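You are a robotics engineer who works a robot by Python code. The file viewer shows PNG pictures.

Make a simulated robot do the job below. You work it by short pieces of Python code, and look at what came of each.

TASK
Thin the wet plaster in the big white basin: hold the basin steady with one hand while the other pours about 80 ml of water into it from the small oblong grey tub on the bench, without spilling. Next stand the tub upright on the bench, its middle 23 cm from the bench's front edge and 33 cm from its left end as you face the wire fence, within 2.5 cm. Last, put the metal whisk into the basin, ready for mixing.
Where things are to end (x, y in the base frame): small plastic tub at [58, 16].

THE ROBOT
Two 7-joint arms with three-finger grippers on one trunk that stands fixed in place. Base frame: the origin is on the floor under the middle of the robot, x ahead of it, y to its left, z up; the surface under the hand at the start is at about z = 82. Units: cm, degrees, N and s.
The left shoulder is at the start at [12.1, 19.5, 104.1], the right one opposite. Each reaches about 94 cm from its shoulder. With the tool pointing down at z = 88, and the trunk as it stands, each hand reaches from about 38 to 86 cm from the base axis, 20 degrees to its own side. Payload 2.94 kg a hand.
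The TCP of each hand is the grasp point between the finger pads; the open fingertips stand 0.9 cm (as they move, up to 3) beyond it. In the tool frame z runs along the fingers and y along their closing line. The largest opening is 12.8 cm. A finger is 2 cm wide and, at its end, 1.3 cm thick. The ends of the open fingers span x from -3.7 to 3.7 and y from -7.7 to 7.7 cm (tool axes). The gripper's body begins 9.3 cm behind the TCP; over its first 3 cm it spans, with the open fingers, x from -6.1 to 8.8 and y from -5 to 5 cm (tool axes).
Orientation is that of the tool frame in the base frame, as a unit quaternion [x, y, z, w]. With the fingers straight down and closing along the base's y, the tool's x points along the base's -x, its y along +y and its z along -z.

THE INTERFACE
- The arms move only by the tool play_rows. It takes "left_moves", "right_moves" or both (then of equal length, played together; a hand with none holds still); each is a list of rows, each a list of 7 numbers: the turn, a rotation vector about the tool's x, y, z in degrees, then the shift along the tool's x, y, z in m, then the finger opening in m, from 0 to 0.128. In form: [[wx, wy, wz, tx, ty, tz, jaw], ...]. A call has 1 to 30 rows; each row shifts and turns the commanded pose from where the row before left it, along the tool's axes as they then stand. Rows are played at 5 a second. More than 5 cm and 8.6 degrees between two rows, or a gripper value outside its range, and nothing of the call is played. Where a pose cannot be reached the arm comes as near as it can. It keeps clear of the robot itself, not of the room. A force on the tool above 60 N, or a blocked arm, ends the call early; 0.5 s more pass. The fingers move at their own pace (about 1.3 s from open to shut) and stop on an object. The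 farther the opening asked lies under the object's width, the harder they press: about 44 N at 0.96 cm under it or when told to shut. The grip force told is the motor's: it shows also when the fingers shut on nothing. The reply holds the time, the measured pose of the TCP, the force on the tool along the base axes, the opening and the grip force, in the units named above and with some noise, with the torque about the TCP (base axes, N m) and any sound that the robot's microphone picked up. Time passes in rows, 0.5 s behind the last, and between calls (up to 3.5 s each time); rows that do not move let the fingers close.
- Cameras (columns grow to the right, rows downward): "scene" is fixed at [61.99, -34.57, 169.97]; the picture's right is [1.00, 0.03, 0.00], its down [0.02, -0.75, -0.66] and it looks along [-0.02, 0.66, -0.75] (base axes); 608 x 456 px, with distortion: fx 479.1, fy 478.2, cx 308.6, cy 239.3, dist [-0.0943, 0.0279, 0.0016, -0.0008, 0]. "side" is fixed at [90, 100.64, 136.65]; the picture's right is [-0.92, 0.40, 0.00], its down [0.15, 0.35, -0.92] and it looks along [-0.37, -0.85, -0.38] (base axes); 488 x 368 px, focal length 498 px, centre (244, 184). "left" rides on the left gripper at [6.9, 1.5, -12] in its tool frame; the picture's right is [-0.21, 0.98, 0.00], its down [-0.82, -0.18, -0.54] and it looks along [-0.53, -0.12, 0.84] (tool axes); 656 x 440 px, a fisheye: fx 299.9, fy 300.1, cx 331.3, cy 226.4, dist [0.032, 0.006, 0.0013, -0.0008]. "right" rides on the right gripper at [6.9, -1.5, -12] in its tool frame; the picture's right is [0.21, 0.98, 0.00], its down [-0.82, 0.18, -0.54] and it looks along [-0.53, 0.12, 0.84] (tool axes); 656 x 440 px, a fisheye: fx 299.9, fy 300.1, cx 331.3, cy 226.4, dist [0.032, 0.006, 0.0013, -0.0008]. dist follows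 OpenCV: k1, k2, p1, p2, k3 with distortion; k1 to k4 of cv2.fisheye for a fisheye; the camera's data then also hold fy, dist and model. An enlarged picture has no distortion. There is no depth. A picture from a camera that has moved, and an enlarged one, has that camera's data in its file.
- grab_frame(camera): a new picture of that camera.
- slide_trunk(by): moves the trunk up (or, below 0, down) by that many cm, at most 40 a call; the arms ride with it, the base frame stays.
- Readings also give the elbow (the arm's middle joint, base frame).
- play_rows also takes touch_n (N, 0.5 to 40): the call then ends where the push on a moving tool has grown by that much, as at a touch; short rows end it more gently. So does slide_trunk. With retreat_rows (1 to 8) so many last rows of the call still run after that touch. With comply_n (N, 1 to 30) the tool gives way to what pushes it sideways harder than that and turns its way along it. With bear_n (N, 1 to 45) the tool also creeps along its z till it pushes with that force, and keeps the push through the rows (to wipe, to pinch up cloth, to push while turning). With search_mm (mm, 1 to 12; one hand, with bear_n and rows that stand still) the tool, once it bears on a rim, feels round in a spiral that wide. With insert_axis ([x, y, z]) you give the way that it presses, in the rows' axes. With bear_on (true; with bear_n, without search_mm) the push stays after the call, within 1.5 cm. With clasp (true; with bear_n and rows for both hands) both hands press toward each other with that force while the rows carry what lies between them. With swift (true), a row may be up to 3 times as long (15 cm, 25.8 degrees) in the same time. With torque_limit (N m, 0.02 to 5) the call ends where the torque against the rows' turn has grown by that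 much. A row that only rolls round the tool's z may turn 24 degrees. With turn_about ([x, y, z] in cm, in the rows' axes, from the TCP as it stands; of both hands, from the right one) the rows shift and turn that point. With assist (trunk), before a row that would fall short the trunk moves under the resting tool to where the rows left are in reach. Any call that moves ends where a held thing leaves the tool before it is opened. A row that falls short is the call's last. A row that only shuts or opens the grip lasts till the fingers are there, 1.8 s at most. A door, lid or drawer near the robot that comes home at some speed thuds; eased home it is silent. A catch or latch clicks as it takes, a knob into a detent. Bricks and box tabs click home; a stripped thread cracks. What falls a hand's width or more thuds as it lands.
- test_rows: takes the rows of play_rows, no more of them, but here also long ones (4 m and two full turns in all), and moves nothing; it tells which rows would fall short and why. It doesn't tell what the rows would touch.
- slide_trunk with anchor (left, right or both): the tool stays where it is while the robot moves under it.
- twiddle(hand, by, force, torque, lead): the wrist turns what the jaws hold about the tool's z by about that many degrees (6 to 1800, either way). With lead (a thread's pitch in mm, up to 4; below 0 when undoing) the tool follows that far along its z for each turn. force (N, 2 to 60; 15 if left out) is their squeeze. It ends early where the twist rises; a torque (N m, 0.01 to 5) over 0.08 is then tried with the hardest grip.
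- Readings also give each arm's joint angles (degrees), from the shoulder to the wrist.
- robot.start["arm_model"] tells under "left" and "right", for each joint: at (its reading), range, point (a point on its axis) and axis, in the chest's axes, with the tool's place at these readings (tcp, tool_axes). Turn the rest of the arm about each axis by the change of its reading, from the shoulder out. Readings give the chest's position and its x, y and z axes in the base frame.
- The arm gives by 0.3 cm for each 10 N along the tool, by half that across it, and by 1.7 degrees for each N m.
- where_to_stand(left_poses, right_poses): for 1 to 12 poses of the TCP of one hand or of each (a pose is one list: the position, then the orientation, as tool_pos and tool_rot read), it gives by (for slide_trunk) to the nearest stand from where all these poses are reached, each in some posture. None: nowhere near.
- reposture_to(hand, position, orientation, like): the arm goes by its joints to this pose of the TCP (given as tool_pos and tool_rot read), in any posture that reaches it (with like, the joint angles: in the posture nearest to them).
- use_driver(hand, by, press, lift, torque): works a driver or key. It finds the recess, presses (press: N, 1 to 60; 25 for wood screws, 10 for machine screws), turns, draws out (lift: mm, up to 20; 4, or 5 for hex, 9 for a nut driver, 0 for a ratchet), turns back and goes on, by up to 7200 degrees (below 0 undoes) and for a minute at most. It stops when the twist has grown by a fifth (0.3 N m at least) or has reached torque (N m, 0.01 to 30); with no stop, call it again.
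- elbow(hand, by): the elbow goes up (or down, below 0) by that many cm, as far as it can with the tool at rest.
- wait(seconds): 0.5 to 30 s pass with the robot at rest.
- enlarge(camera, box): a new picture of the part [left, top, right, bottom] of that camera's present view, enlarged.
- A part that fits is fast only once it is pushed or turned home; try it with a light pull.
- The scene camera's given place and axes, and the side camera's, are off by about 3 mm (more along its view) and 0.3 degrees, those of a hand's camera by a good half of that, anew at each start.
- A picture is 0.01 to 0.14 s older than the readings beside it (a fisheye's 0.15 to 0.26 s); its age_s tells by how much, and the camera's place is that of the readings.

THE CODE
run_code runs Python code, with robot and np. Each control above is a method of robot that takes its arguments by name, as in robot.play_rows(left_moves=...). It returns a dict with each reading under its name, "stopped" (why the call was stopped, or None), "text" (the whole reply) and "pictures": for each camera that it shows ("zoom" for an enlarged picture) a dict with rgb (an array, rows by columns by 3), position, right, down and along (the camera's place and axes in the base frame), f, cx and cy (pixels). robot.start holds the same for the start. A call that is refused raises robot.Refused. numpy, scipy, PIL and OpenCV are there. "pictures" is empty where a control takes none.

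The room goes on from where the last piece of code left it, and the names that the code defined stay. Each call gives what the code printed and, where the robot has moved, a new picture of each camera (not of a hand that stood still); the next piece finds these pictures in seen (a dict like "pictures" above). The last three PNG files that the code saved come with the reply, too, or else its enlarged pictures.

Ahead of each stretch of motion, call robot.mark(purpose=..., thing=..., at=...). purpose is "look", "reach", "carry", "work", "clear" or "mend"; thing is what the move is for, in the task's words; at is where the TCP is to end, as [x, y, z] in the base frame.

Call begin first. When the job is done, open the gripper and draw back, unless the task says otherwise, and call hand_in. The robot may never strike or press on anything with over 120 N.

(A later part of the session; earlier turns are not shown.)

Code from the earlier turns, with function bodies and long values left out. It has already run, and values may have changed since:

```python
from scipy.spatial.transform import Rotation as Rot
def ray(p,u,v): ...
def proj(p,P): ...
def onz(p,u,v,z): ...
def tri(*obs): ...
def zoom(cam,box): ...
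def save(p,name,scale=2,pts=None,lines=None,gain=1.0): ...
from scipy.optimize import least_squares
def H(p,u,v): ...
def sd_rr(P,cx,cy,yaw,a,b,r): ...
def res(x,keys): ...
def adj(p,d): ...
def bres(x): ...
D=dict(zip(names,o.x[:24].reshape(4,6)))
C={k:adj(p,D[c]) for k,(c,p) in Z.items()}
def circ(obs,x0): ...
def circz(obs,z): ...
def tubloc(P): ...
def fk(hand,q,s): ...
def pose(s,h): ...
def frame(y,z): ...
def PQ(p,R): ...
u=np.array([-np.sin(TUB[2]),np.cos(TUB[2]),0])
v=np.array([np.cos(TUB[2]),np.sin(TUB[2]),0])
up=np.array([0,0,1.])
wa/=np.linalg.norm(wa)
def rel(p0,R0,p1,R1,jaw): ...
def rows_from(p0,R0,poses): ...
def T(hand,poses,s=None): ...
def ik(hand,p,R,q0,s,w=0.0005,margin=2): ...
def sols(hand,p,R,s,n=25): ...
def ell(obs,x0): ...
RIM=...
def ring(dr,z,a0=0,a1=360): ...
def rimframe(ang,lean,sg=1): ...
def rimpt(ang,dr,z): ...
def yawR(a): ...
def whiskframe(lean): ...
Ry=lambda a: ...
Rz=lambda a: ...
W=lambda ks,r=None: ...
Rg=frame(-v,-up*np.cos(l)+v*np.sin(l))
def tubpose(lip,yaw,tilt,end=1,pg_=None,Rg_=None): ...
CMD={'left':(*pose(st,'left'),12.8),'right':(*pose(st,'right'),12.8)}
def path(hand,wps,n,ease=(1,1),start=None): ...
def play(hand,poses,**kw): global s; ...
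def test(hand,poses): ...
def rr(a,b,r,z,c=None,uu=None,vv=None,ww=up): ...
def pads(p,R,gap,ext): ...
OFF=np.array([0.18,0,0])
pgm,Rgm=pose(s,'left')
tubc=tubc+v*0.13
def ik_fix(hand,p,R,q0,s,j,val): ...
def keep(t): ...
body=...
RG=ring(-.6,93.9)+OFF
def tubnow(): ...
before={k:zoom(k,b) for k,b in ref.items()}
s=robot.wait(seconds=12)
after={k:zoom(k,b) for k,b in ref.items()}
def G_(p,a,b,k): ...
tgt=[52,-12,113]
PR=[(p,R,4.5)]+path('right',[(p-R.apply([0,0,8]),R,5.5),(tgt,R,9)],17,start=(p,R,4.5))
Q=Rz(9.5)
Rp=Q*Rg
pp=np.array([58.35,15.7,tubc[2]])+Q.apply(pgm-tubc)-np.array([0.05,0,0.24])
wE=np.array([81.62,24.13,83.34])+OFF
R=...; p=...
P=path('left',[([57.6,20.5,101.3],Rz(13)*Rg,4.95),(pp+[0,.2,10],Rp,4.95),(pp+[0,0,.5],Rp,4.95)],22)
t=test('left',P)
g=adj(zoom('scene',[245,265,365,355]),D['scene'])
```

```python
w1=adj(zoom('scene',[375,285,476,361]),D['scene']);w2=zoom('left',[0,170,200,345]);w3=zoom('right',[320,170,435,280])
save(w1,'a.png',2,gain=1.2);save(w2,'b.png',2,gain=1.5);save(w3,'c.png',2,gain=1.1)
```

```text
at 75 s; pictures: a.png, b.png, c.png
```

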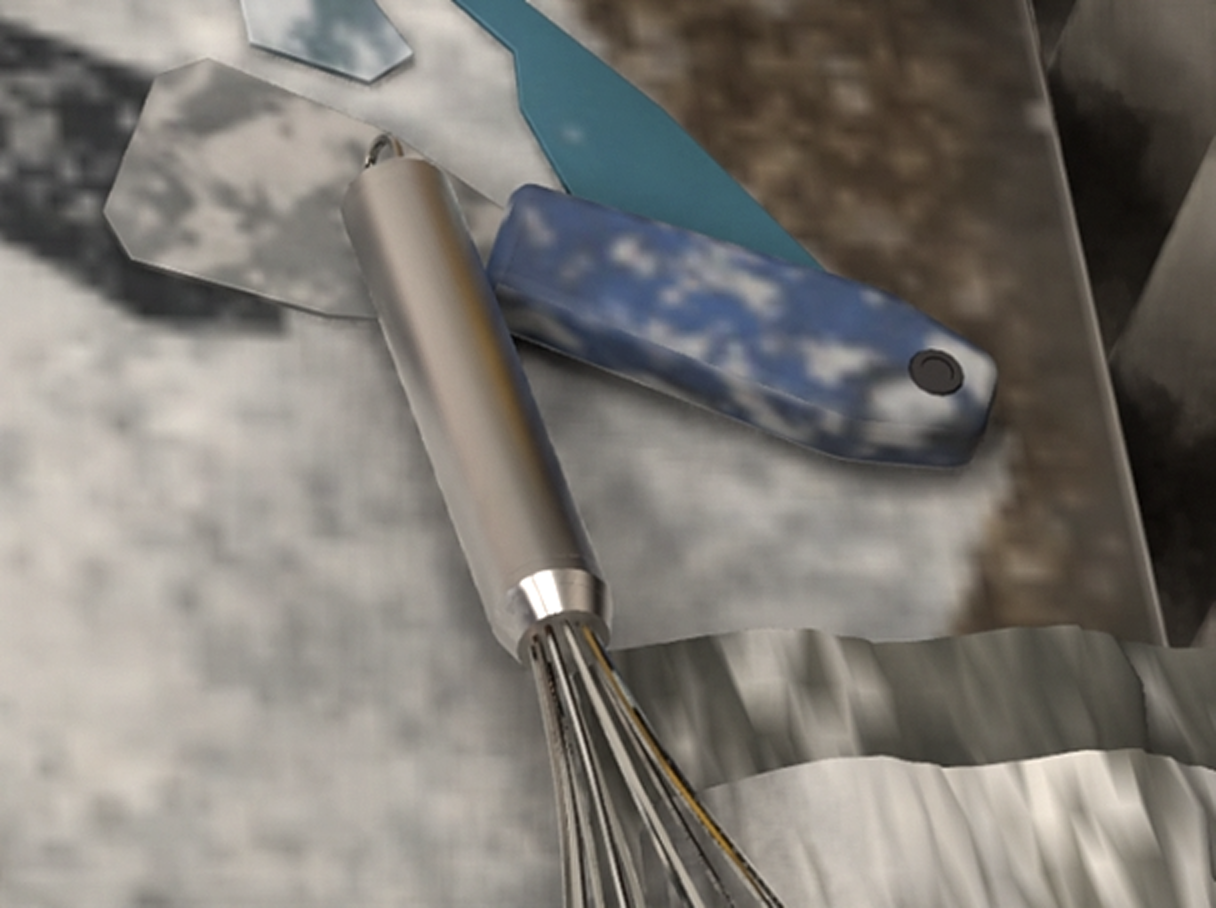

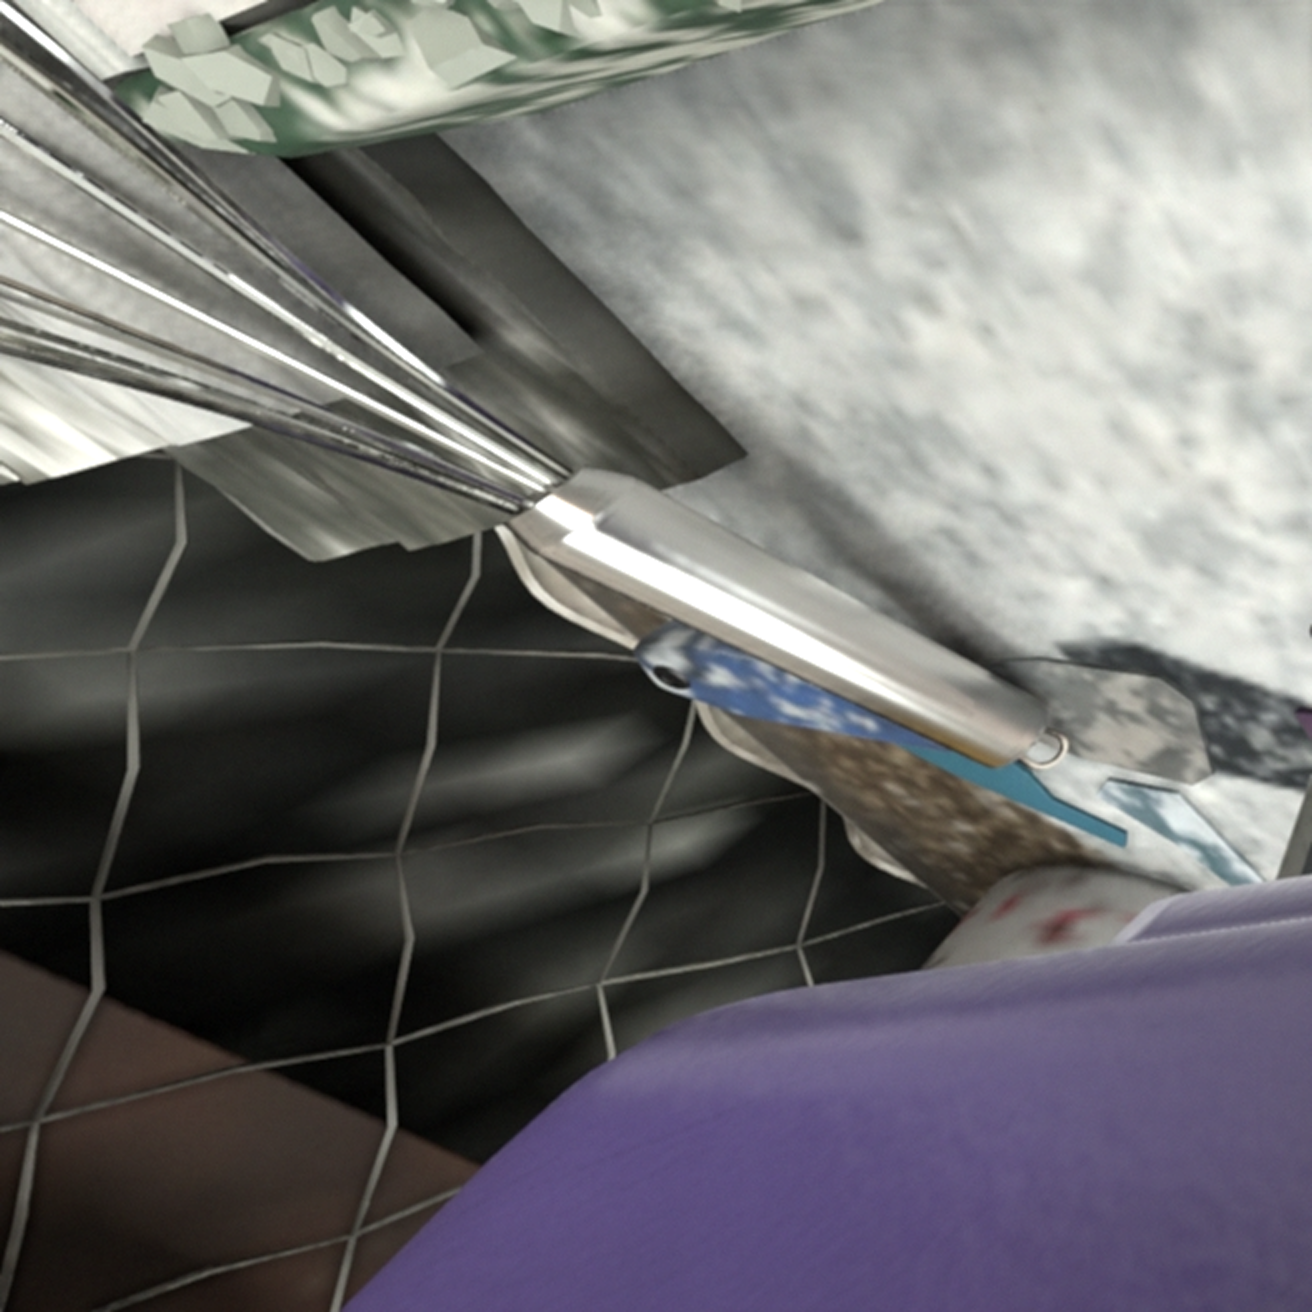

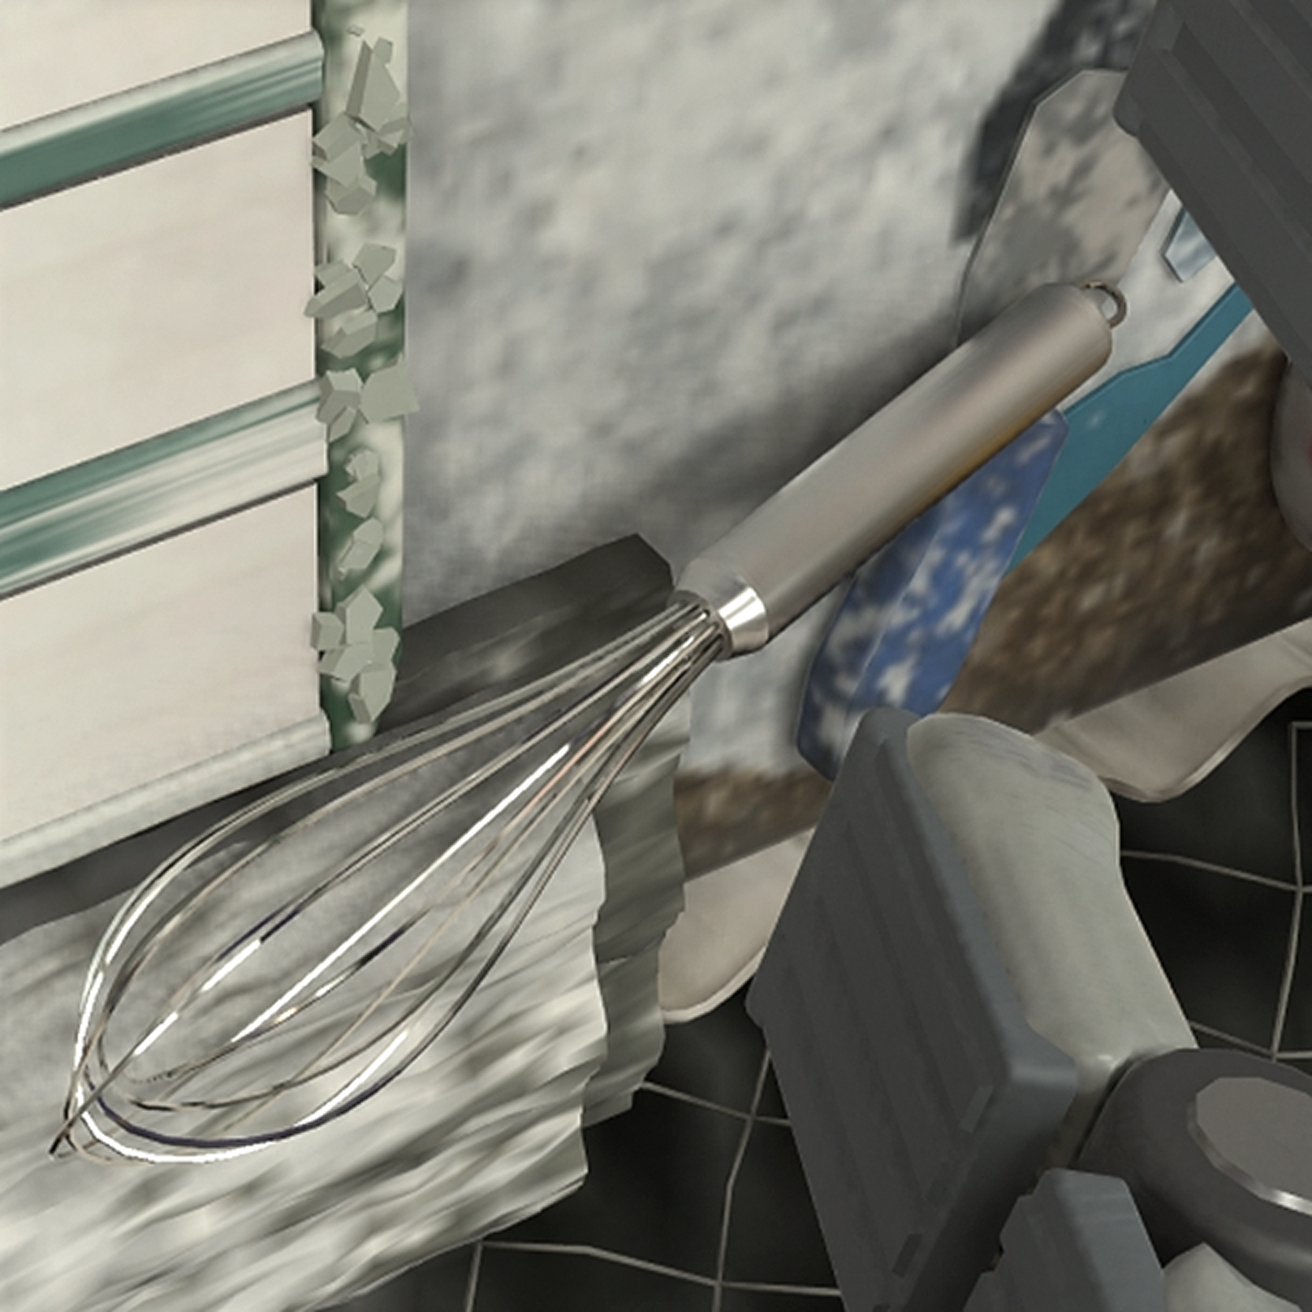

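```python
def sh(p): 
    q=dict(p);q['position']=p['position']+OFF;return q
sil=[(sh(w1),[(352,255),(420,437),(485,608),(462,215),(530,390),(595,555)]),(w2,[(680,503),(850,592),(1020,680),(620,595),(800,680),(960,752)]),(w3,[(720,542),(880,412),(1020,302),(800,615),(950,492),(1085,382)]),(sh(C['wr']),[(740,541),(1040,519),(740,615),(1040,587)]),(sh(C['tl']),[(150,818),(380,711),(170,872),(400,770)])]
def f(x):
    A=np.array([x[0],24,x[1]]);B=np.array([x[2],13,x[3]]);d=(B-A)/np.linalg.norm(B-A);r=[]
    for p,l in sil:
        for a,b in l:
            o,e=ray(*H(p,a,b));n=np.cross(d,e);r.append(abs((o-A)@n)/np.linalg.norm(n)-x[4])
    return r
o=least_squares(f,[81.8,83.3,83.1,86.2,1.1]);print(o.x.round(2),np.round(o.fun,2))
wA=np.array([o.x[0],24,o.x[1]]);wa=np.array([o.x[2],13,o.x[3]])-wA;wa/=np.linalg.norm(wa);wrad=o.x[4];print(wa)
def along(p,a,b):
    o,e=ray(*H(p,a,b));t=np.linalg.lstsq(np.stack([wa,-e],1),o-wA,rcond=None)[0];return round(t[0],2),round(np.linalg.norm(wA+wa*t[0]-o-e*t[1]),2)
W_=sh(C['wr'])
print('loop',along(W_,1108,548),'end',along(W_,1075,551),'shoulder',along(W_,720,580),'neck',along(W_,692,583),'tip',along(W_,90,636))
print([along(W_,a,b) for a,b in [(130,588),(200,543),(280,521),(400,527),(520,548),(130,660),(200,702),(280,712),(400,688),(520,648)]])
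print('plank corner',tri(H(w2,747,454),H(w3,636,534)),tri(H(w2,667,490),H(w3,671,570)))
print('blue',tri(H(sh(w1),487,275),H(W_,975,590)),onz(*H(sh(w1),510,333),82.1),onz(*H(sh(w1),700,402),82.1))
wy=np.cross(wa,up);wy/=np.linalg.norm(wy)
def wgrasp(sx,lean,pitch,depth,sg=1):
    R=whiskframe(lean)
    if sg<0:R=R*Rz(180)
    R=R*Ry(pitch*sg)
    return wA+wa*sx-R.apply([0,0,3.0-depth]),R
def fingerpts(gap):
    return np.array([[x+dx,sy*(gap/2+dy),z] for x,sy in((0,-1),(2.7,1),(-2.7,1)) for dx in(-1,1) for dy,z in ((0,3),(1.3,3),(1.9,0),(2.0,-3))])
qn=s['left_joint angles']
for sg in (1,-1):
 for lean in (25,30,35,40,45):
  for pitch in (0,8,14):
    p,R=wgrasp(7,lean,pitch,1.1,sg)
    for m in np.arange(3,-7,-1.):
        q,e=ik('left',p+m*np.array([.85,-.5,0]),R,[-55,144,70,80,90,-50,140 if sg>0 else -40],s,margin=.3)
        if e<.05:break
    print(sg,lean,pitch,R.apply([0,0,1]).round(2),'margin',m,'minz',(p+R.apply(fingerpts(3.6)))[:,2].min().round(1),q.round())
```

```text
[82.01 82.87 83.33 85.73  1.03] [ 0.11  0.09  0.05 -0.04 -0.05 -0.05  0.03  0.08  0.18  0.    0.04  0.01
  0.01  0.02 -0.03 -0.06 -0.02  0.02  0.   -0.12  0.01  0.03 -0.27 -0.13
  0.02  0.04]
[ 0.11485562 -0.96147866  0.24973378]
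loop (np.float64(-1.59), np.float64(0.11)) end (np.float64(-0.55), np.float64(0.11)) shoulder (np.float64(10.23), np.float64(0.01)) neck (np.float64(11.04), np.float64(0.02)) tip (np.float64(27.34), np.float64(0.02))
[(np.float64(26.25), np.float64(1.19)), (np.float64(24.39), np.float64(2.23)), (np.float64(22.26), np.float64(2.64)), (np.float64(19.07), np.float64(2.22)), (np.float64(15.82), np.float64(1.37)), (np.float64(26.36), np.float64(0.7)), (np.float64(24.64), np.float64(1.98)), (np.float64(22.59), np.float64(2.45)), (np.float64(19.37), np.float64(2.13)), (np.float64(16.03), np.float64(1.37))]
plank corner (array([83.58, 14.48, 82.18]), [0.05, 0.05]) (array([83.23, 14.22, 83.96]), [0.11, 0.11])
blue (array([83.1 , 21.72, 84.13]), [0.05, 0.05]) [83.90513232 21.85705086 82.1       ] [87.20053777 20.49597425 82.1       ]
1 25 0 [ 0.45 -0.17 -0.88] margin -4.0 minz 81.5 [-54. 147.  90.  75.  94. -54. 137.]
1 25 8 [ 0.46 -0.31 -0.83] margin -3.0 minz 81.1 [-53. 146.  85.  73. 107. -46. 127.]
1 25 14 [ 0.46 -0.4  -0.79] margin -2.0 minz 80.8 [-58. 146.  91.  70. 113. -44. 118.]
1 30 0 [ 0.52 -0.16 -0.84] margin -3.0 minz 81.3 [-48. 147.  79.  79.  92. -46. 144.]
1 30 8 [ 0.53 -0.29 -0.8 ] margin -1.0 minz 80.9 [-54. 147.  85.  74. 100. -41. 132.]
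1 30 14 [ 0.53 -0.38 -0.75] margin 0.0 minz 80.6 [-58. 147.  90.  71. 108. -39. 122.]
1 35 0 [ 0.59 -0.14 -0.79] margin -2.0 minz 81.1 [-47. 147.  77.  82.  83. -42. 153.]
1 35 8 [ 0.6  -0.27 -0.75] margin 0.0 minz 80.7 [-52. 147.  81.  77.  93. -35. 140.]
1 35 14 [ 0.6  -0.36 -0.71] margin 1.0 minz 80.5 [-57. 146.  86.  74. 102. -32. 128.]
1 40 0 [ 0.66 -0.11 -0.74] margin -1.0 minz 80.9 [-50. 147.  80.  84.  72. -41. 162.]
1 40 8 [ 0.67 -0.25 -0.7 ] margin 1.0 minz 80.6 [-53. 147.  81.  80.  81. -31. 151.]
1 40 14 [ 0.67 -0.34 -0.66] margin 2.0 minz 80.4 [-55. 147.  82.  76.  92. -25. 138.]
1 45 0 [ 0.72 -0.09 -0.68] margin -1.0 minz 80.8 [-54. 146.  83.  88.  59. -42. 172.]
1 45 8 [ 0.73 -0.22 -0.64] margin 1.0 minz 80.5 [-55. 146.  82.  84.  65. -30. 164.]
1 45 14 [ 0.73 -0.32 -0.6 ] margin 2.0 minz 80.3 [-56. 145.  82.  81.  74. -22. 155.]
-1 25 0 [ 0.45 -0.17 -0.88] margin -4.0 minz 82.1 [-54. 147.  90.  75.  94. -54. -43.]
-1 25 8 [ 0.46 -0.31 -0.83] margin -3.0 minz 82.1 [-53. 146.  85.  73. 107. -46. -53.]
-1 25 14 [ 0.46 -0.4  -0.79] margin -2.0 minz 82.0 [-58. 146.  90.  70. 114. -44. -62.]
-1 30 0 [ 0.52 -0.16 -0.84] margin -3.0 minz 81.9 [-48. 147.  78.  79.  92. -46. -36.]
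-1 30 8 [ 0.53 -0.29 -0.8 ] margin -1.0 minz 81.9 [-54. 147.  85.  74. 100. -41. -48.]
-1 30 14 [ 0.53 -0.38 -0.75] margin 0.0 minz 81.8 [-58. 147.  90.  71. 108. -39. -58.]
-1 35 0 [ 0.59 -0.14 -0.79] margin -2.0 minz 81.8 [-47. 147.  77.  82.  83. -42. -27.]
-1 35 8 [ 0.6  -0.27 -0.75] margin 0.0 minz 81.7 [-52. 147.  80.  77.  93. -35. -40.]
-1 35 14 [ 0.6  -0.36 -0.71] margin 1.0 minz 81.7 [-57. 146.  86.  74. 102. -32. -52.]
-1 40 0 [ 0.66 -0.11 -0.74] margin -1.0 minz 81.6 [-50. 147.  80.  84.  72. -41. -18.]
-1 40 8 [ 0.67 -0.25 -0.7 ] margin 1.0 minz 81.6 [-53. 147.  81.  80.  81. -31. -29.]
-1 40 14 [ 0.67 -0.34 -0.66] margin 2.0 minz 81.5 [-55. 147.  82.  76.  93. -25. -42.]
-1 45 0 [ 0.72 -0.09 -0.68] margin -1.0 minz 81.5 [-52. 146.  81.  88.  59. -41.  -8.]
-1 45 8 [ 0.73 -0.22 -0.64] margin 1.0 minz 81.4 [-55. 146.  82.  84.  65. -30. -15.]
-1 45 14 [ 0.73 -0.32 -0.6 ] margin 2.0 minz 81.4 [-56. 145.  82.  81.  74. -22. -25.]
at 75 s; pictures: none, as the robot has not moved
```

```python
o2=least_squares(lambda x:np.r_[f(x),(x[1]-83.3)*5],o.x);print(o2.x.round(2),np.round(o2.fun,2))
wA=np.array([o2.x[0],24,o2.x[1]]);wa=np.array([o2.x[2],13,o2.x[3]])-wA;wa/=np.linalg.norm(wa);wy=np.cross(wa,up);wy/=np.linalg.norm(wy)
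p0,R0_,_=CMD['left']
for sx,lean,pitch in ((7.6,33,16),(7.6,35,14),(7.6,37,15),(7.6,40,14)):
    pw,Rw=wgrasp(sx,lean,pitch,1.15,-1)
    pre=pw-Rw.apply([0,0,5])
    P=path('left',[(p0+[-.3,0,6],R0_,7.2),([66,17.5,96],Rz(-80)*Rot.from_rotvec([0,0,0])*R0_,5.5),(pre,Rw,3.8)],28,start=(p0,R0_,7.2))
    print(sx,lean,pitch,pw.round(1),'minz',(pw+Rw.apply(fingerpts(3.3)))[:,2].min().round(2),np.degrees((Rw*R0_.inv()).as_rotvec()).round())
    print('  ',test('left',P+[(pw,Rw,3.4)]));print('   m',test('left',P+[(pw+[.9,-.5,0],Rw,3.4)])[0][:130])
```

```text
[81.66 83.28 83.52 85.5   1.03] [-0.05  0.04  0.11  0.12  0.   -0.08 -0.04  0.14  0.38  0.06 -0.03 -0.21
 -0.02  0.07  0.09 -0.02 -0.07 -0.11  0.01 -0.12  0.02  0.02 -0.26 -0.15
  0.03  0.06 -0.1 ]
7.6 33 16 [81.8 17.3 86.1] minz 81.92 [  62.  -34. -156.]
   ('left hand would fall short: row 15, 16, 17, 18, 19 (row 15: joint 2 at its end (1 is at the shoulder); short by 0.5 cm and 4.0 degrees; another posture of the arm reaches the last pose; with assist the robot looks for a place from which the rows are in reach)', np.float64(12.31), np.float64(5.0))
   m left hand would fall short: row 15, 16, 17, 18, 19, 29 (row 15: joint 2 at its end (1 is at the shoulder); short by 0.5 cm and 4.0
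7.6 35 14 [81.8 17.2 86.1] minz 81.88 [  64.  -31. -155.]
   ('left hand would fall short: row 15, 16, 17, 18, 19 (row 15: joint 2 at its end (1 is at the shoulder); short by 0.5 cm and 4.0 degrees; another posture of the arm reaches the last pose; with assist the robot looks for a place from which the rows are in reach)', np.float64(12.29), np.float64(5.0))
   m left hand would fall short: row 15, 16, 17, 18, 19, 29 (row 15: joint 2 at its end (1 is at the shoulder); short by 0.5 cm and 4.0
7.6 37 15 [81.7 17.2 86.1] minz 81.82 [  67.  -32. -154.]
   ('left hand would fall short: row 15, 16, 17, 18, 19 (row 15: joint 2 at its end (1 is at the shoulder); short by 0.5 cm and 4.0 degrees; another posture of the arm reaches the last pose; with assist the robot looks for a place from which the rows are in reach)', np.float64(12.35), np.float64(5.0))
   m left hand would fall short: row 15, 16, 17, 18, 19 (row 15: joint 2 at its end (1 is at the shoulder); short by 0.5 cm and 4.0 deg
7.6 40 14 [81.6 17.2 86. ] minz 81.75 [  71.  -30. -152.]
   ('left hand would fall short: row 15, 16, 17, 18, 19 (row 15: joint 2 at its end (1 is at the shoulder); short by 0.5 cm and 4.0 degrees; another posture of the arm reaches the last pose; with assist the robot looks for a place from which the rows are in reach)', np.float64(12.38), np.float64(5.0))
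   m left hand would fall short: row 15, 16, 17, 18, 19 (row 15: joint 2 at its end (1 is at the shoulder); short by 0.5 cm and 4.0 deg
at 75 s; pictures: scene, side
```

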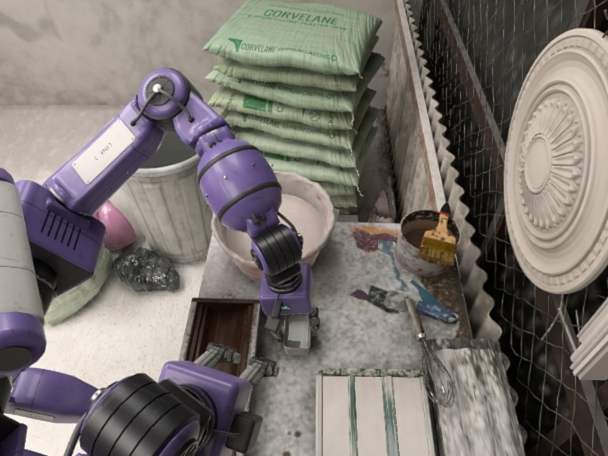

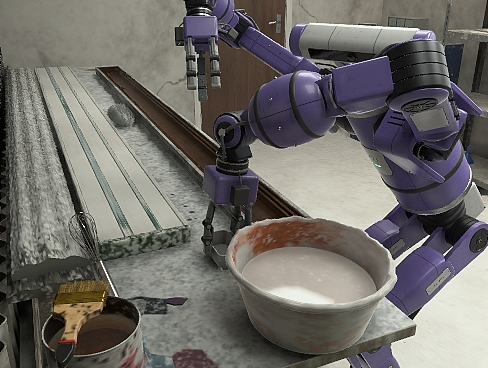

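```python
w4=sh(adj(zoom('side',[55,225,136,286]),D['side']))
w5=sh(adj(zoom('scene',[350,285,520,412]),D['scene']))
ax1=np.array([[81.8,24.13,83.34],[83.07,13.26,86.15],[84.97,-2.22,89.95]]);ax2=np.array([[82.01,24,82.87],[83.33,13,85.73],[85.15,-2.3,89.7]])
save(w4,'a.png',2,gain=1.4,lines=[ax1,ax2]);save(w5,'b.png',2,gain=1.2,lines=[ax1,ax2])
for nm,P_,obs in (('teal',[83.44,30.83,82.14],[(w2,1127,846)]),('hole',[90.92,20.3,83.69],[(w2,667,676)]),('s1',[76.84,23.21,82.15],[(w2,1157,677),(w3,1036,105)]),('s2',[76.44,24.23,82.17],[(w2,1193,701),(w3,1084,70)]),('wm',[76.41,5.09,85.78],[(w3,318,481)])):
    for p,a,b in obs:
        o_,e=ray(*H(p,a,b));d=np.array(P_)+OFF-o_;print(nm,'w2' if p is w2 else 'w3',(d-e*(d@e)).round(2))
```

```text
teal w2 [0.08 0.03 0.19]
hole w2 [0.03 0.14 0.18]
s1 w2 [-0.02  0.17  0.13]
s1 w3 [ 0.23 -0.11  0.09]
s2 w2 [0.08 0.1  0.21]
s2 w3 [ 0.29 -0.15  0.08]
wm w3 [ 0.19 -0.16  0.07]
at 75 s; pictures: a.png, b.png
```

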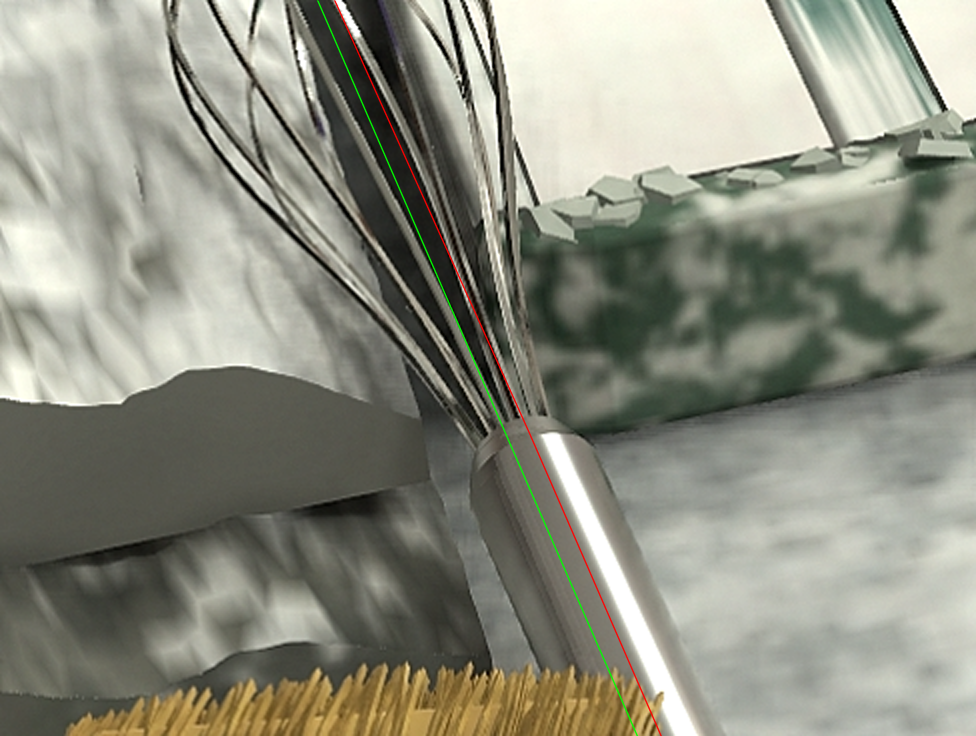

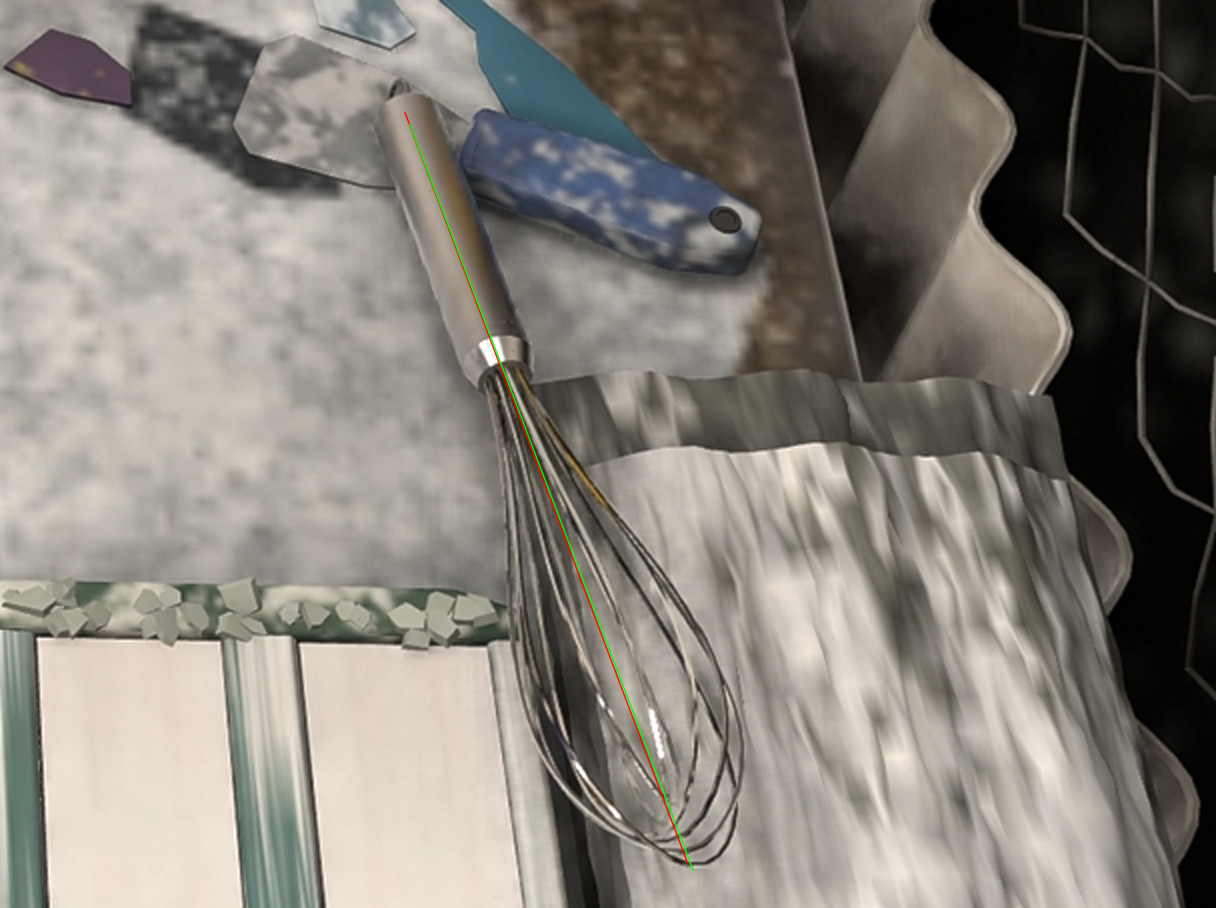

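```python
def sh2(p,d): 
    q=dict(p);q['position']=p['position']+np.array(d);return q
sil[1]=(sh2(w2,[.04,.11,.18]),sil[1][1]);sil[2]=(sh2(w3,[.24,-.14,.08]),sil[2][1]);sil.append((w4,[(490,550),(535,657),(610,480),(715,720)]))
o=least_squares(f,[81.8,83.3,83.1,86.2,1.1],loss='soft_l1',f_scale=.05);print(o.x.round(2),np.round(o.fun,2))
wA=np.array([o.x[0],24,o.x[1]]);wa=np.array([o.x[2],13,o.x[3]])-wA;wa/=np.linalg.norm(wa);wy=np.cross(wa,up);wy/=np.linalg.norm(wy);print(wa)
def mid(pa,Ra,pb,Rb,t,roll,lift):
    za,zb=Ra.apply([0,0,1]),Rb.apply([0,0,1]);ax=np.cross(za,zb);ang=np.arcsin(np.linalg.norm(ax));ax/=np.linalg.norm(ax)
    tw=np.degrees(((Rot.from_rotvec(ax*ang)*Ra).inv()*Rb).as_rotvec()[2])
    if np.sign(tw)!=roll: tw+=360*roll
    R=Rot.from_rotvec(ax*ang*t)*Ra*Rz(tw*t)
    w=(pa-23.8*za)*(1-t)+(pb-23.8*zb)*t+np.array(lift)
    return w+R.apply([0,0,23.8]),R,tw
for sx,lean,pitch,dep in ((8,30,16,.9),(8,32,16,.9),(8,34,15,.9),(8,36,15,.9)):
    pw,Rw=wgrasp(sx,lean,pitch,dep,-1);pre=pw-Rw.apply([0,0,4.5]);pa=p0+[-.3,0,6]
    pm,Rm,tw=mid(pa,R0_,pre,Rw,.45,1,[0,0,2])
    P=path('left',[(pa,R0_,7.2),(pm,Rm,5.5),(pre,Rw,3.8)],28,start=(p0,R0_,7.2))
    print(sx,lean,pitch,pw.round(1),'minz',(pw+Rw.apply(fingerpts(3.0)))[:,2].min().round(2),tw,pm.round(1))
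    print('  ',test('left',P+[(pw,Rw,3.4)]));print('   m',test('left',P+[(pw+[.7,-.4,0],Rw,3.4)])[0][:130])
```

```text
[81.88 83.16 83.23 85.92  1.03] [ 0.09  0.06  0.03 -0.01 -0.02 -0.02 -0.03  0.05  0.18  0.06  0.07  0.01
 -0.04 -0.01 -0.04 -0.01  0.    0.03  0.06 -0.04 -0.04 -0.05 -0.22 -0.06
 -0.02 -0.02  0.03  0.05 -0.   -0.07]
[ 0.11851754 -0.96306276  0.24179272]
8 30 16 [81.7 17.1 86.6] minz 82.6 171.71596282134314 [67.8 16.9 92.1]
   ('every row is in reach', np.float64(11.62), np.float64(4.5))
   m left hand would fall short: row 29 (row 29: joint 2 at its end (1 is at the shoulder); short by 0.9 cm and 0.0 degrees; another po
8 32 16 [81.6 17.1 86.6] minz 82.54 171.77446997327837 [67.8 16.9 92. ]
   ('every row is in reach', np.float64(11.63), np.float64(4.5))
   m every row is in reach
8 34 15 [81.6 17.1 86.6] minz 82.49 171.58918773135238 [67.8 16.8 92. ]
   ('every row is in reach', np.float64(11.62), np.float64(4.5))
   m every row is in reach
8 36 15 [81.5 17.1 86.6] minz 82.43 171.62944108018718 [67.7 16.8 91.8]
   ('every row is in reach', np.float64(11.63), np.float64(4.5))
   m every row is in reach
at 75 s; pictures: scene, side
```

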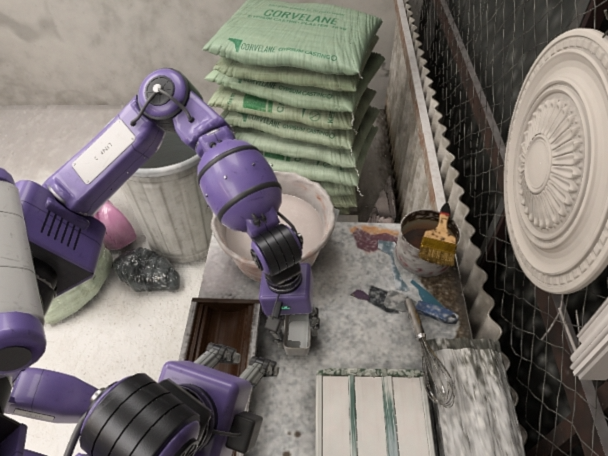

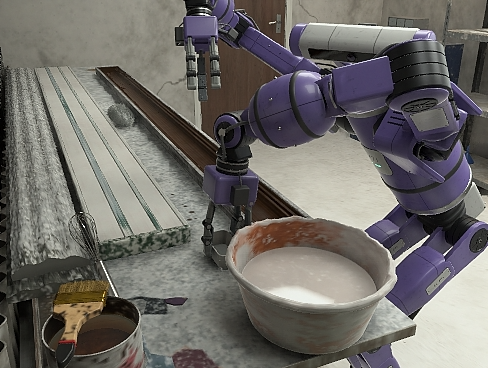

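```python
pw,Rw=wgrasp(7.6,34,14,1.1,-1);pre=pw-Rw.apply([0,0,4.5]);pa=p0+[-.3,0,6]
pm,Rm,tw=mid(pa,R0_,pre,Rw,.5,1,[0,0,2])
PA=[(p0,R0_,7.2)]+path('left',[(pa,R0_,7.2)],5,start=(p0,R0_,7.2))
PB=path('left',[(pm,Rm,5.5),(pre,Rw,3.4)],28,start=(pa,R0_,7.2))
print(test('left',[PA[-1]]+PB+[(pw+[.5,-.3,0],Rw,3)]),(pw+Rw.apply(fingerpts(3.0)))[:,2].min())
hb=np.r_[body,[[9,y,z] for y in(0,3) for z in(-11,-14)],[[6*np.cos(a),6*np.sin(a),z] for a in np.arange(0,6.3,.8) for z in(-20,-24,-28)]]
for p,R,j in PB[::2]+[(pw,Rw,3)]:
    B=p+R.apply(np.r_[hb,fingerpts(j)]);print((np.linalg.norm(B[:,None]-RG[None],axis=2).min()-.6).round(1),B[:,2].min().round(1),end=' | ')
print()
Wf=Rot.from_matrix(np.stack([wa,-wy,np.cross(wa,-wy)],1));print(Wf.as_matrix().round(2))
cB=np.r_[RIM[:2],0]+OFF
def wpose(tip,yaw,dip,roll,pw_=None,Rw_=None):
    pw_=pw if pw_ is None else pw_;Rw_=Rw if Rw_ is None else Rw_
    Q=Rz(yaw)*Ry(dip)*Rot.from_rotvec([np.radians(roll),0,0])*Wf.inv()
    return np.array(tip)+Q.apply(pw_-(wA+27.3*wa)),Q*Rw_
for yaw in (0,-20,-40):
  for roll in (0,20,34):
    h=Rz(yaw).apply([1,0,0]);tip=cB+h*8.6+[0,0,84.2]
    pf,Rf=wpose(tip,yaw,29,-roll);ph,Rh=wpose(cB+h*8+[0,0,99],yaw,12,-roll)
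    print(yaw,roll,pf.round(1),Rf.apply([0,0,1]).round(2),test('left',[PA[-1],PB[9],PB[18],PB[-1],(pw,Rw,3),(pw+[-1,1,8],Rw,2),(pw+[-6,5,15],Rw,2),(ph,Rh,2),(pf,Rf,2)])[0][:150])
```

```text
('every row is in reach', np.float64(8.09), np.float64(6.01)) 82.25028697374911
4.8 88.6 | 4.2 88.5 | 3.4 88.2 | 3.4 87.9 | 4.6 87.5 | 6.1 87.1 | 4.5 86.9 | 3.8 86.8 | 2.9 86.8 | 2.8 86.7 | 3.3 86.7 | 3.9 86.2 | 3.3 85.7 | 3.2 85.4 | 5.2 82.3 | 
[[ 0.12  0.99 -0.03]
 [-0.96  0.12  0.24]
 [ 0.24  0.    0.97]]
0 0 [43.7 37.8 95.3] [-0.18  0.54 -0.82] every row is in reach
0 20 [43.8 38.4 95.5] [-0.24  0.23 -0.94] every row is in reach
0 34 [43.8 38.8 95.6] [-0.26  0.   -0.97] every row is in reach
-20 0 [43.8 40.7 95.3] [ 0.02  0.57 -0.82] every row is in reach
-20 20 [44.1 41.2 95.5] [-0.15  0.3  -0.94] every row is in reach
-20 34 [44.3 41.6 95.6] [-0.24  0.09 -0.97] every row is in reach
-40 0 [44.9 43.3 95.3] [ 0.21  0.53 -0.82] every row is in reach
-40 20 [45.4 43.7 95.5] [-0.04  0.34 -0.94] every row is in reach
-40 34 [45.7 44.  95.6] [-0.2   0.17 -0.97] every row is in reach
at 75 s; pictures: scene, side
```

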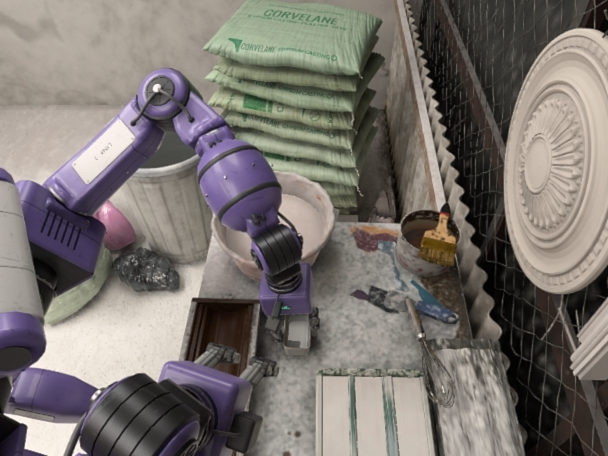

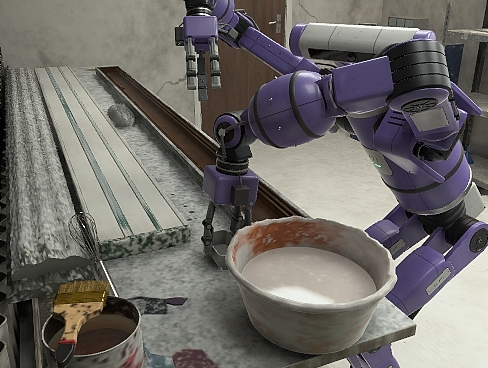

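```python
pa=p0+[-.4,0,6.5]
pm,Rm,tw=mid(pa,R0_,pre,Rw,.5,1,[0,0,2.5])
PA=[(p0,R0_,7.2)]+path('left',[(pa,R0_,7.2)],5,start=(p0,R0_,7.2))
robot.mark(purpose='clear',thing='small oblong grey tub',at=pa.round(1).tolist())
play('left',PA)
assert not s['stopped']
PB=path('left',[(pm,Rm,5.5),(pre,Rw,3.4)],28)
t=test('left',PB);print(t);assert 'every' in t[0]
robot.mark(purpose='reach',thing='metal whisk',at=pw.round(1).tolist())
play('left',PB)
z=zoom('left',[190,60,470,330]);w6=z
ax=np.array([wA+wa*k for k in (-.55,5,10.2,20,27.3)])
save(z,'c.png',2,gain=1.4,lines=[ax]+pads(pw,Rw,3.0,3.0))
```

```text
clock: 77.0
left_tool_pos: [57.75, 15.58, 92.63]
left_tool_rot: [-0.705, 0.707, -0.046, 0.045]
left_contact_force: [0.2, 0.2, 0.7]
left_ft_torque: [-0.02, 0.0, -0.01]
left_finger_gap: 7.21
left_gripper_force: 0.0
left_joint angles: [-12.8, 142.7, 55.6, 106.8, 114.5, -69.3, 144.7]
left_elbow: [32.46, 40.06, 124.13]
right_tool_pos: [52.12, -11.92, 113.04]
right_tool_rot: [0.14, 0.959, 0.245, 0.034]
right_contact_force: [-0.6, -0.5, 1.8]
right_ft_torque: [0.01, -0.02, -0.03]
right_finger_gap: 8.85
right_gripper_force: 0.0
right_joint angles: [160.7, 91.2, -88.4, 110.2, -49.4, 80.4, -106.6]
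right_elbow: [29.31, -47.59, 122.32]
left joints allow a turn about the tool's z of: [320.0, -30.0]
trunk travel left (down, up): [-25.5, 29.2]
chest position: [8.15, -0.02, 105.48]
chest axes: [[0.801, 0.0, -0.5986], [0.0, 1.0, 0.0], [0.5986, 0.0, 0.801]]
stops so far: 2
err [ 0.12 -0.07 -0.12] [0. 0. 0.]
('every row is in reach', np.float64(8.08), np.float64(1.02))
clock: 82.9
left_tool_pos: [79.03, 19.06, 89.75]
left_tool_rot: [0.611, 0.697, 0.066, 0.369]
left_contact_force: [-0.1, 0.2, -0.4]
left_ft_torque: [-0.03, 0.0, -0.01]
left_finger_gap: 3.59
left_gripper_force: 0.0
left_joint angles: [-43.4, 140.2, 72.1, 83.2, 106.8, -30.5, -48.6]
left_elbow: [35.48, 42.84, 114.92]
right_tool_pos: [52.11, -11.92, 113.05]
right_tool_rot: [0.14, 0.959, 0.245, 0.034]
right_contact_force: [0.2, 0.5, -0.6]
right_ft_torque: [0.0, -0.01, 0.02]
right_finger_gap: 8.85
right_gripper_force: 0.0
right_joint angles: [160.6, 91.2, -88.3, 110.2, -49.4, 80.4, -106.6]
right_elbow: [29.31, -47.59, 122.32]
left joints allow a turn about the tool's z of: [120.0, -240.0]
trunk travel left (down, up): [-25.5, 29.2]
chest position: [8.15, -0.02, 105.48]
chest axes: [[0.801, 0.0, -0.5986], [0.0, 1.0, 0.0], [0.5986, 0.0, 0.801]]
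stops so far: 2
err [0.04 0.08 0.14] [-0.3  -0.13  0.43]
at 83 s; pictures: scene, left, side, c.png
```

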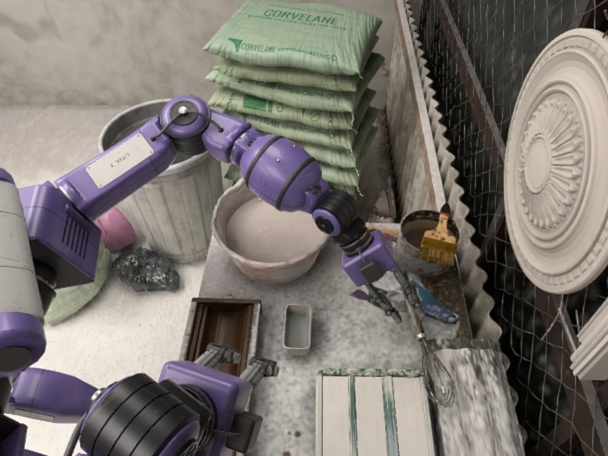

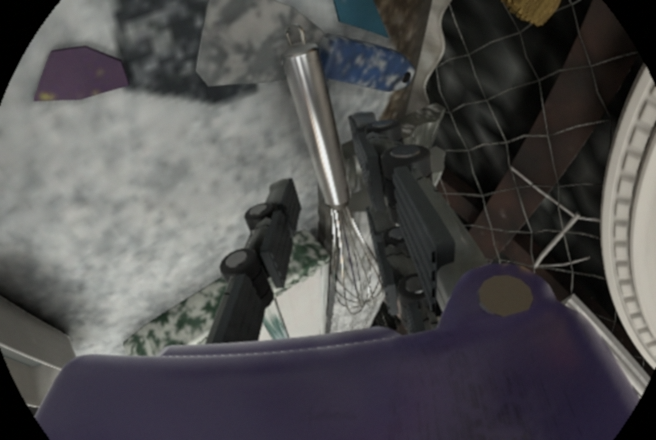

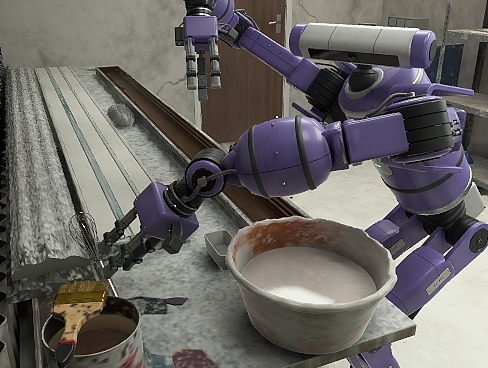

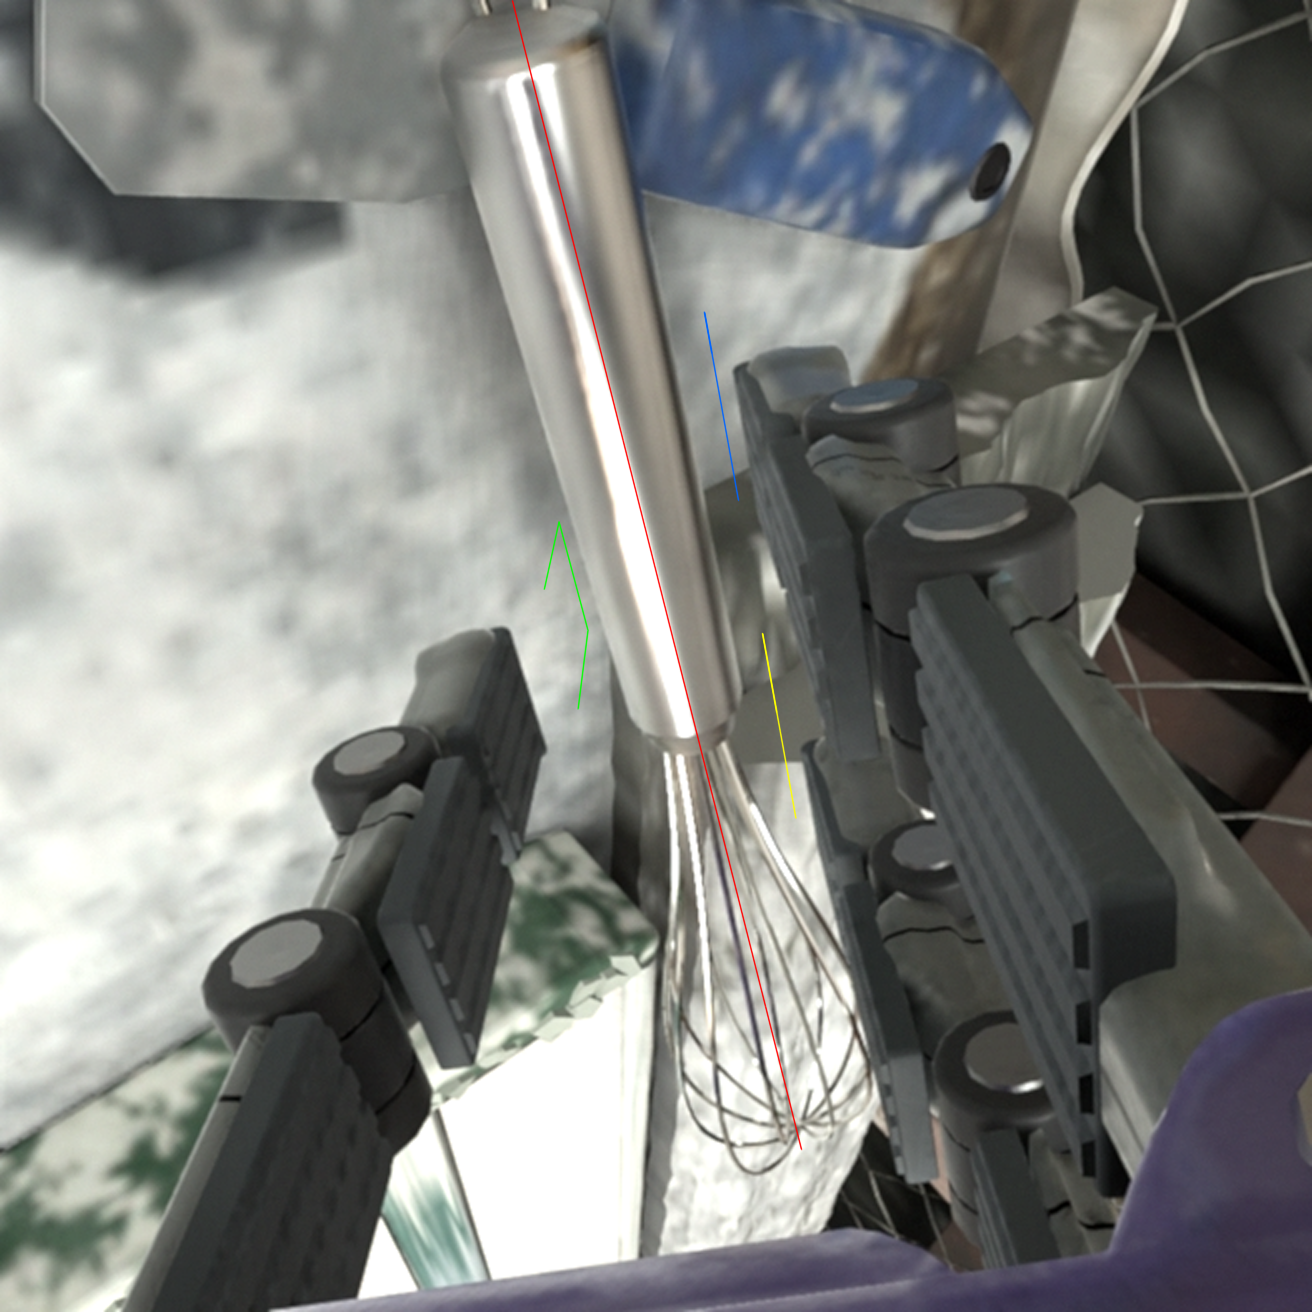

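```python
p,R=pose(s,'left')
z=zoom('left',[190,60,470,330])
print('cam in tool',R.inv().apply(z['position']-p).round(2),R.inv().apply(w6['position']-p).round(2))
for L in pads(p,R,3.59,2.95): print(((proj(w6,L[1:3])+.5)*2-.5).round())
for a,b,c in ((480,645,210),(560,706,500),(620,738,680)):
    o_,e=ray(*H(w6,(a+b)/2,c));t=np.linalg.lstsq(np.stack([wa,-e],1),o_-wA,rcond=None)[0];print(t.round(2),R.inv().apply(o_+e*t[1]-wA-wa*t[0]).round(2))
g=sh(adj(zoom('scene',[360,270,461,346]),D['scene']));g2=sh(adj(zoom('side',[75,225,160,290]),D['side']))
save(g,'a.png',2,gain=1.3,lines=[ax]+pads(p,R,3.59,2.95));save(g2,'b.png',2,gain=1.5,lines=[ax]+pads(p,R,3.59,2.95))
```

```text
cam in tool [  6.96   1.5  -11.69] [  6.96   1.5  -11.69]
[[561. 764.]
 [522. 638.]]
[[777. 532.]
 [750. 372.]]
[[836. 870.]
 [817. 759.]]
[ 1.74 16.9 ] [-0.   -0.03 -0.  ]
[ 6.   18.68] [-0.   -0.07 -0.01]
[ 9.66 20.8 ] [-0.   -0.07 -0.01]
at 83 s; pictures: a.png, b.png
```

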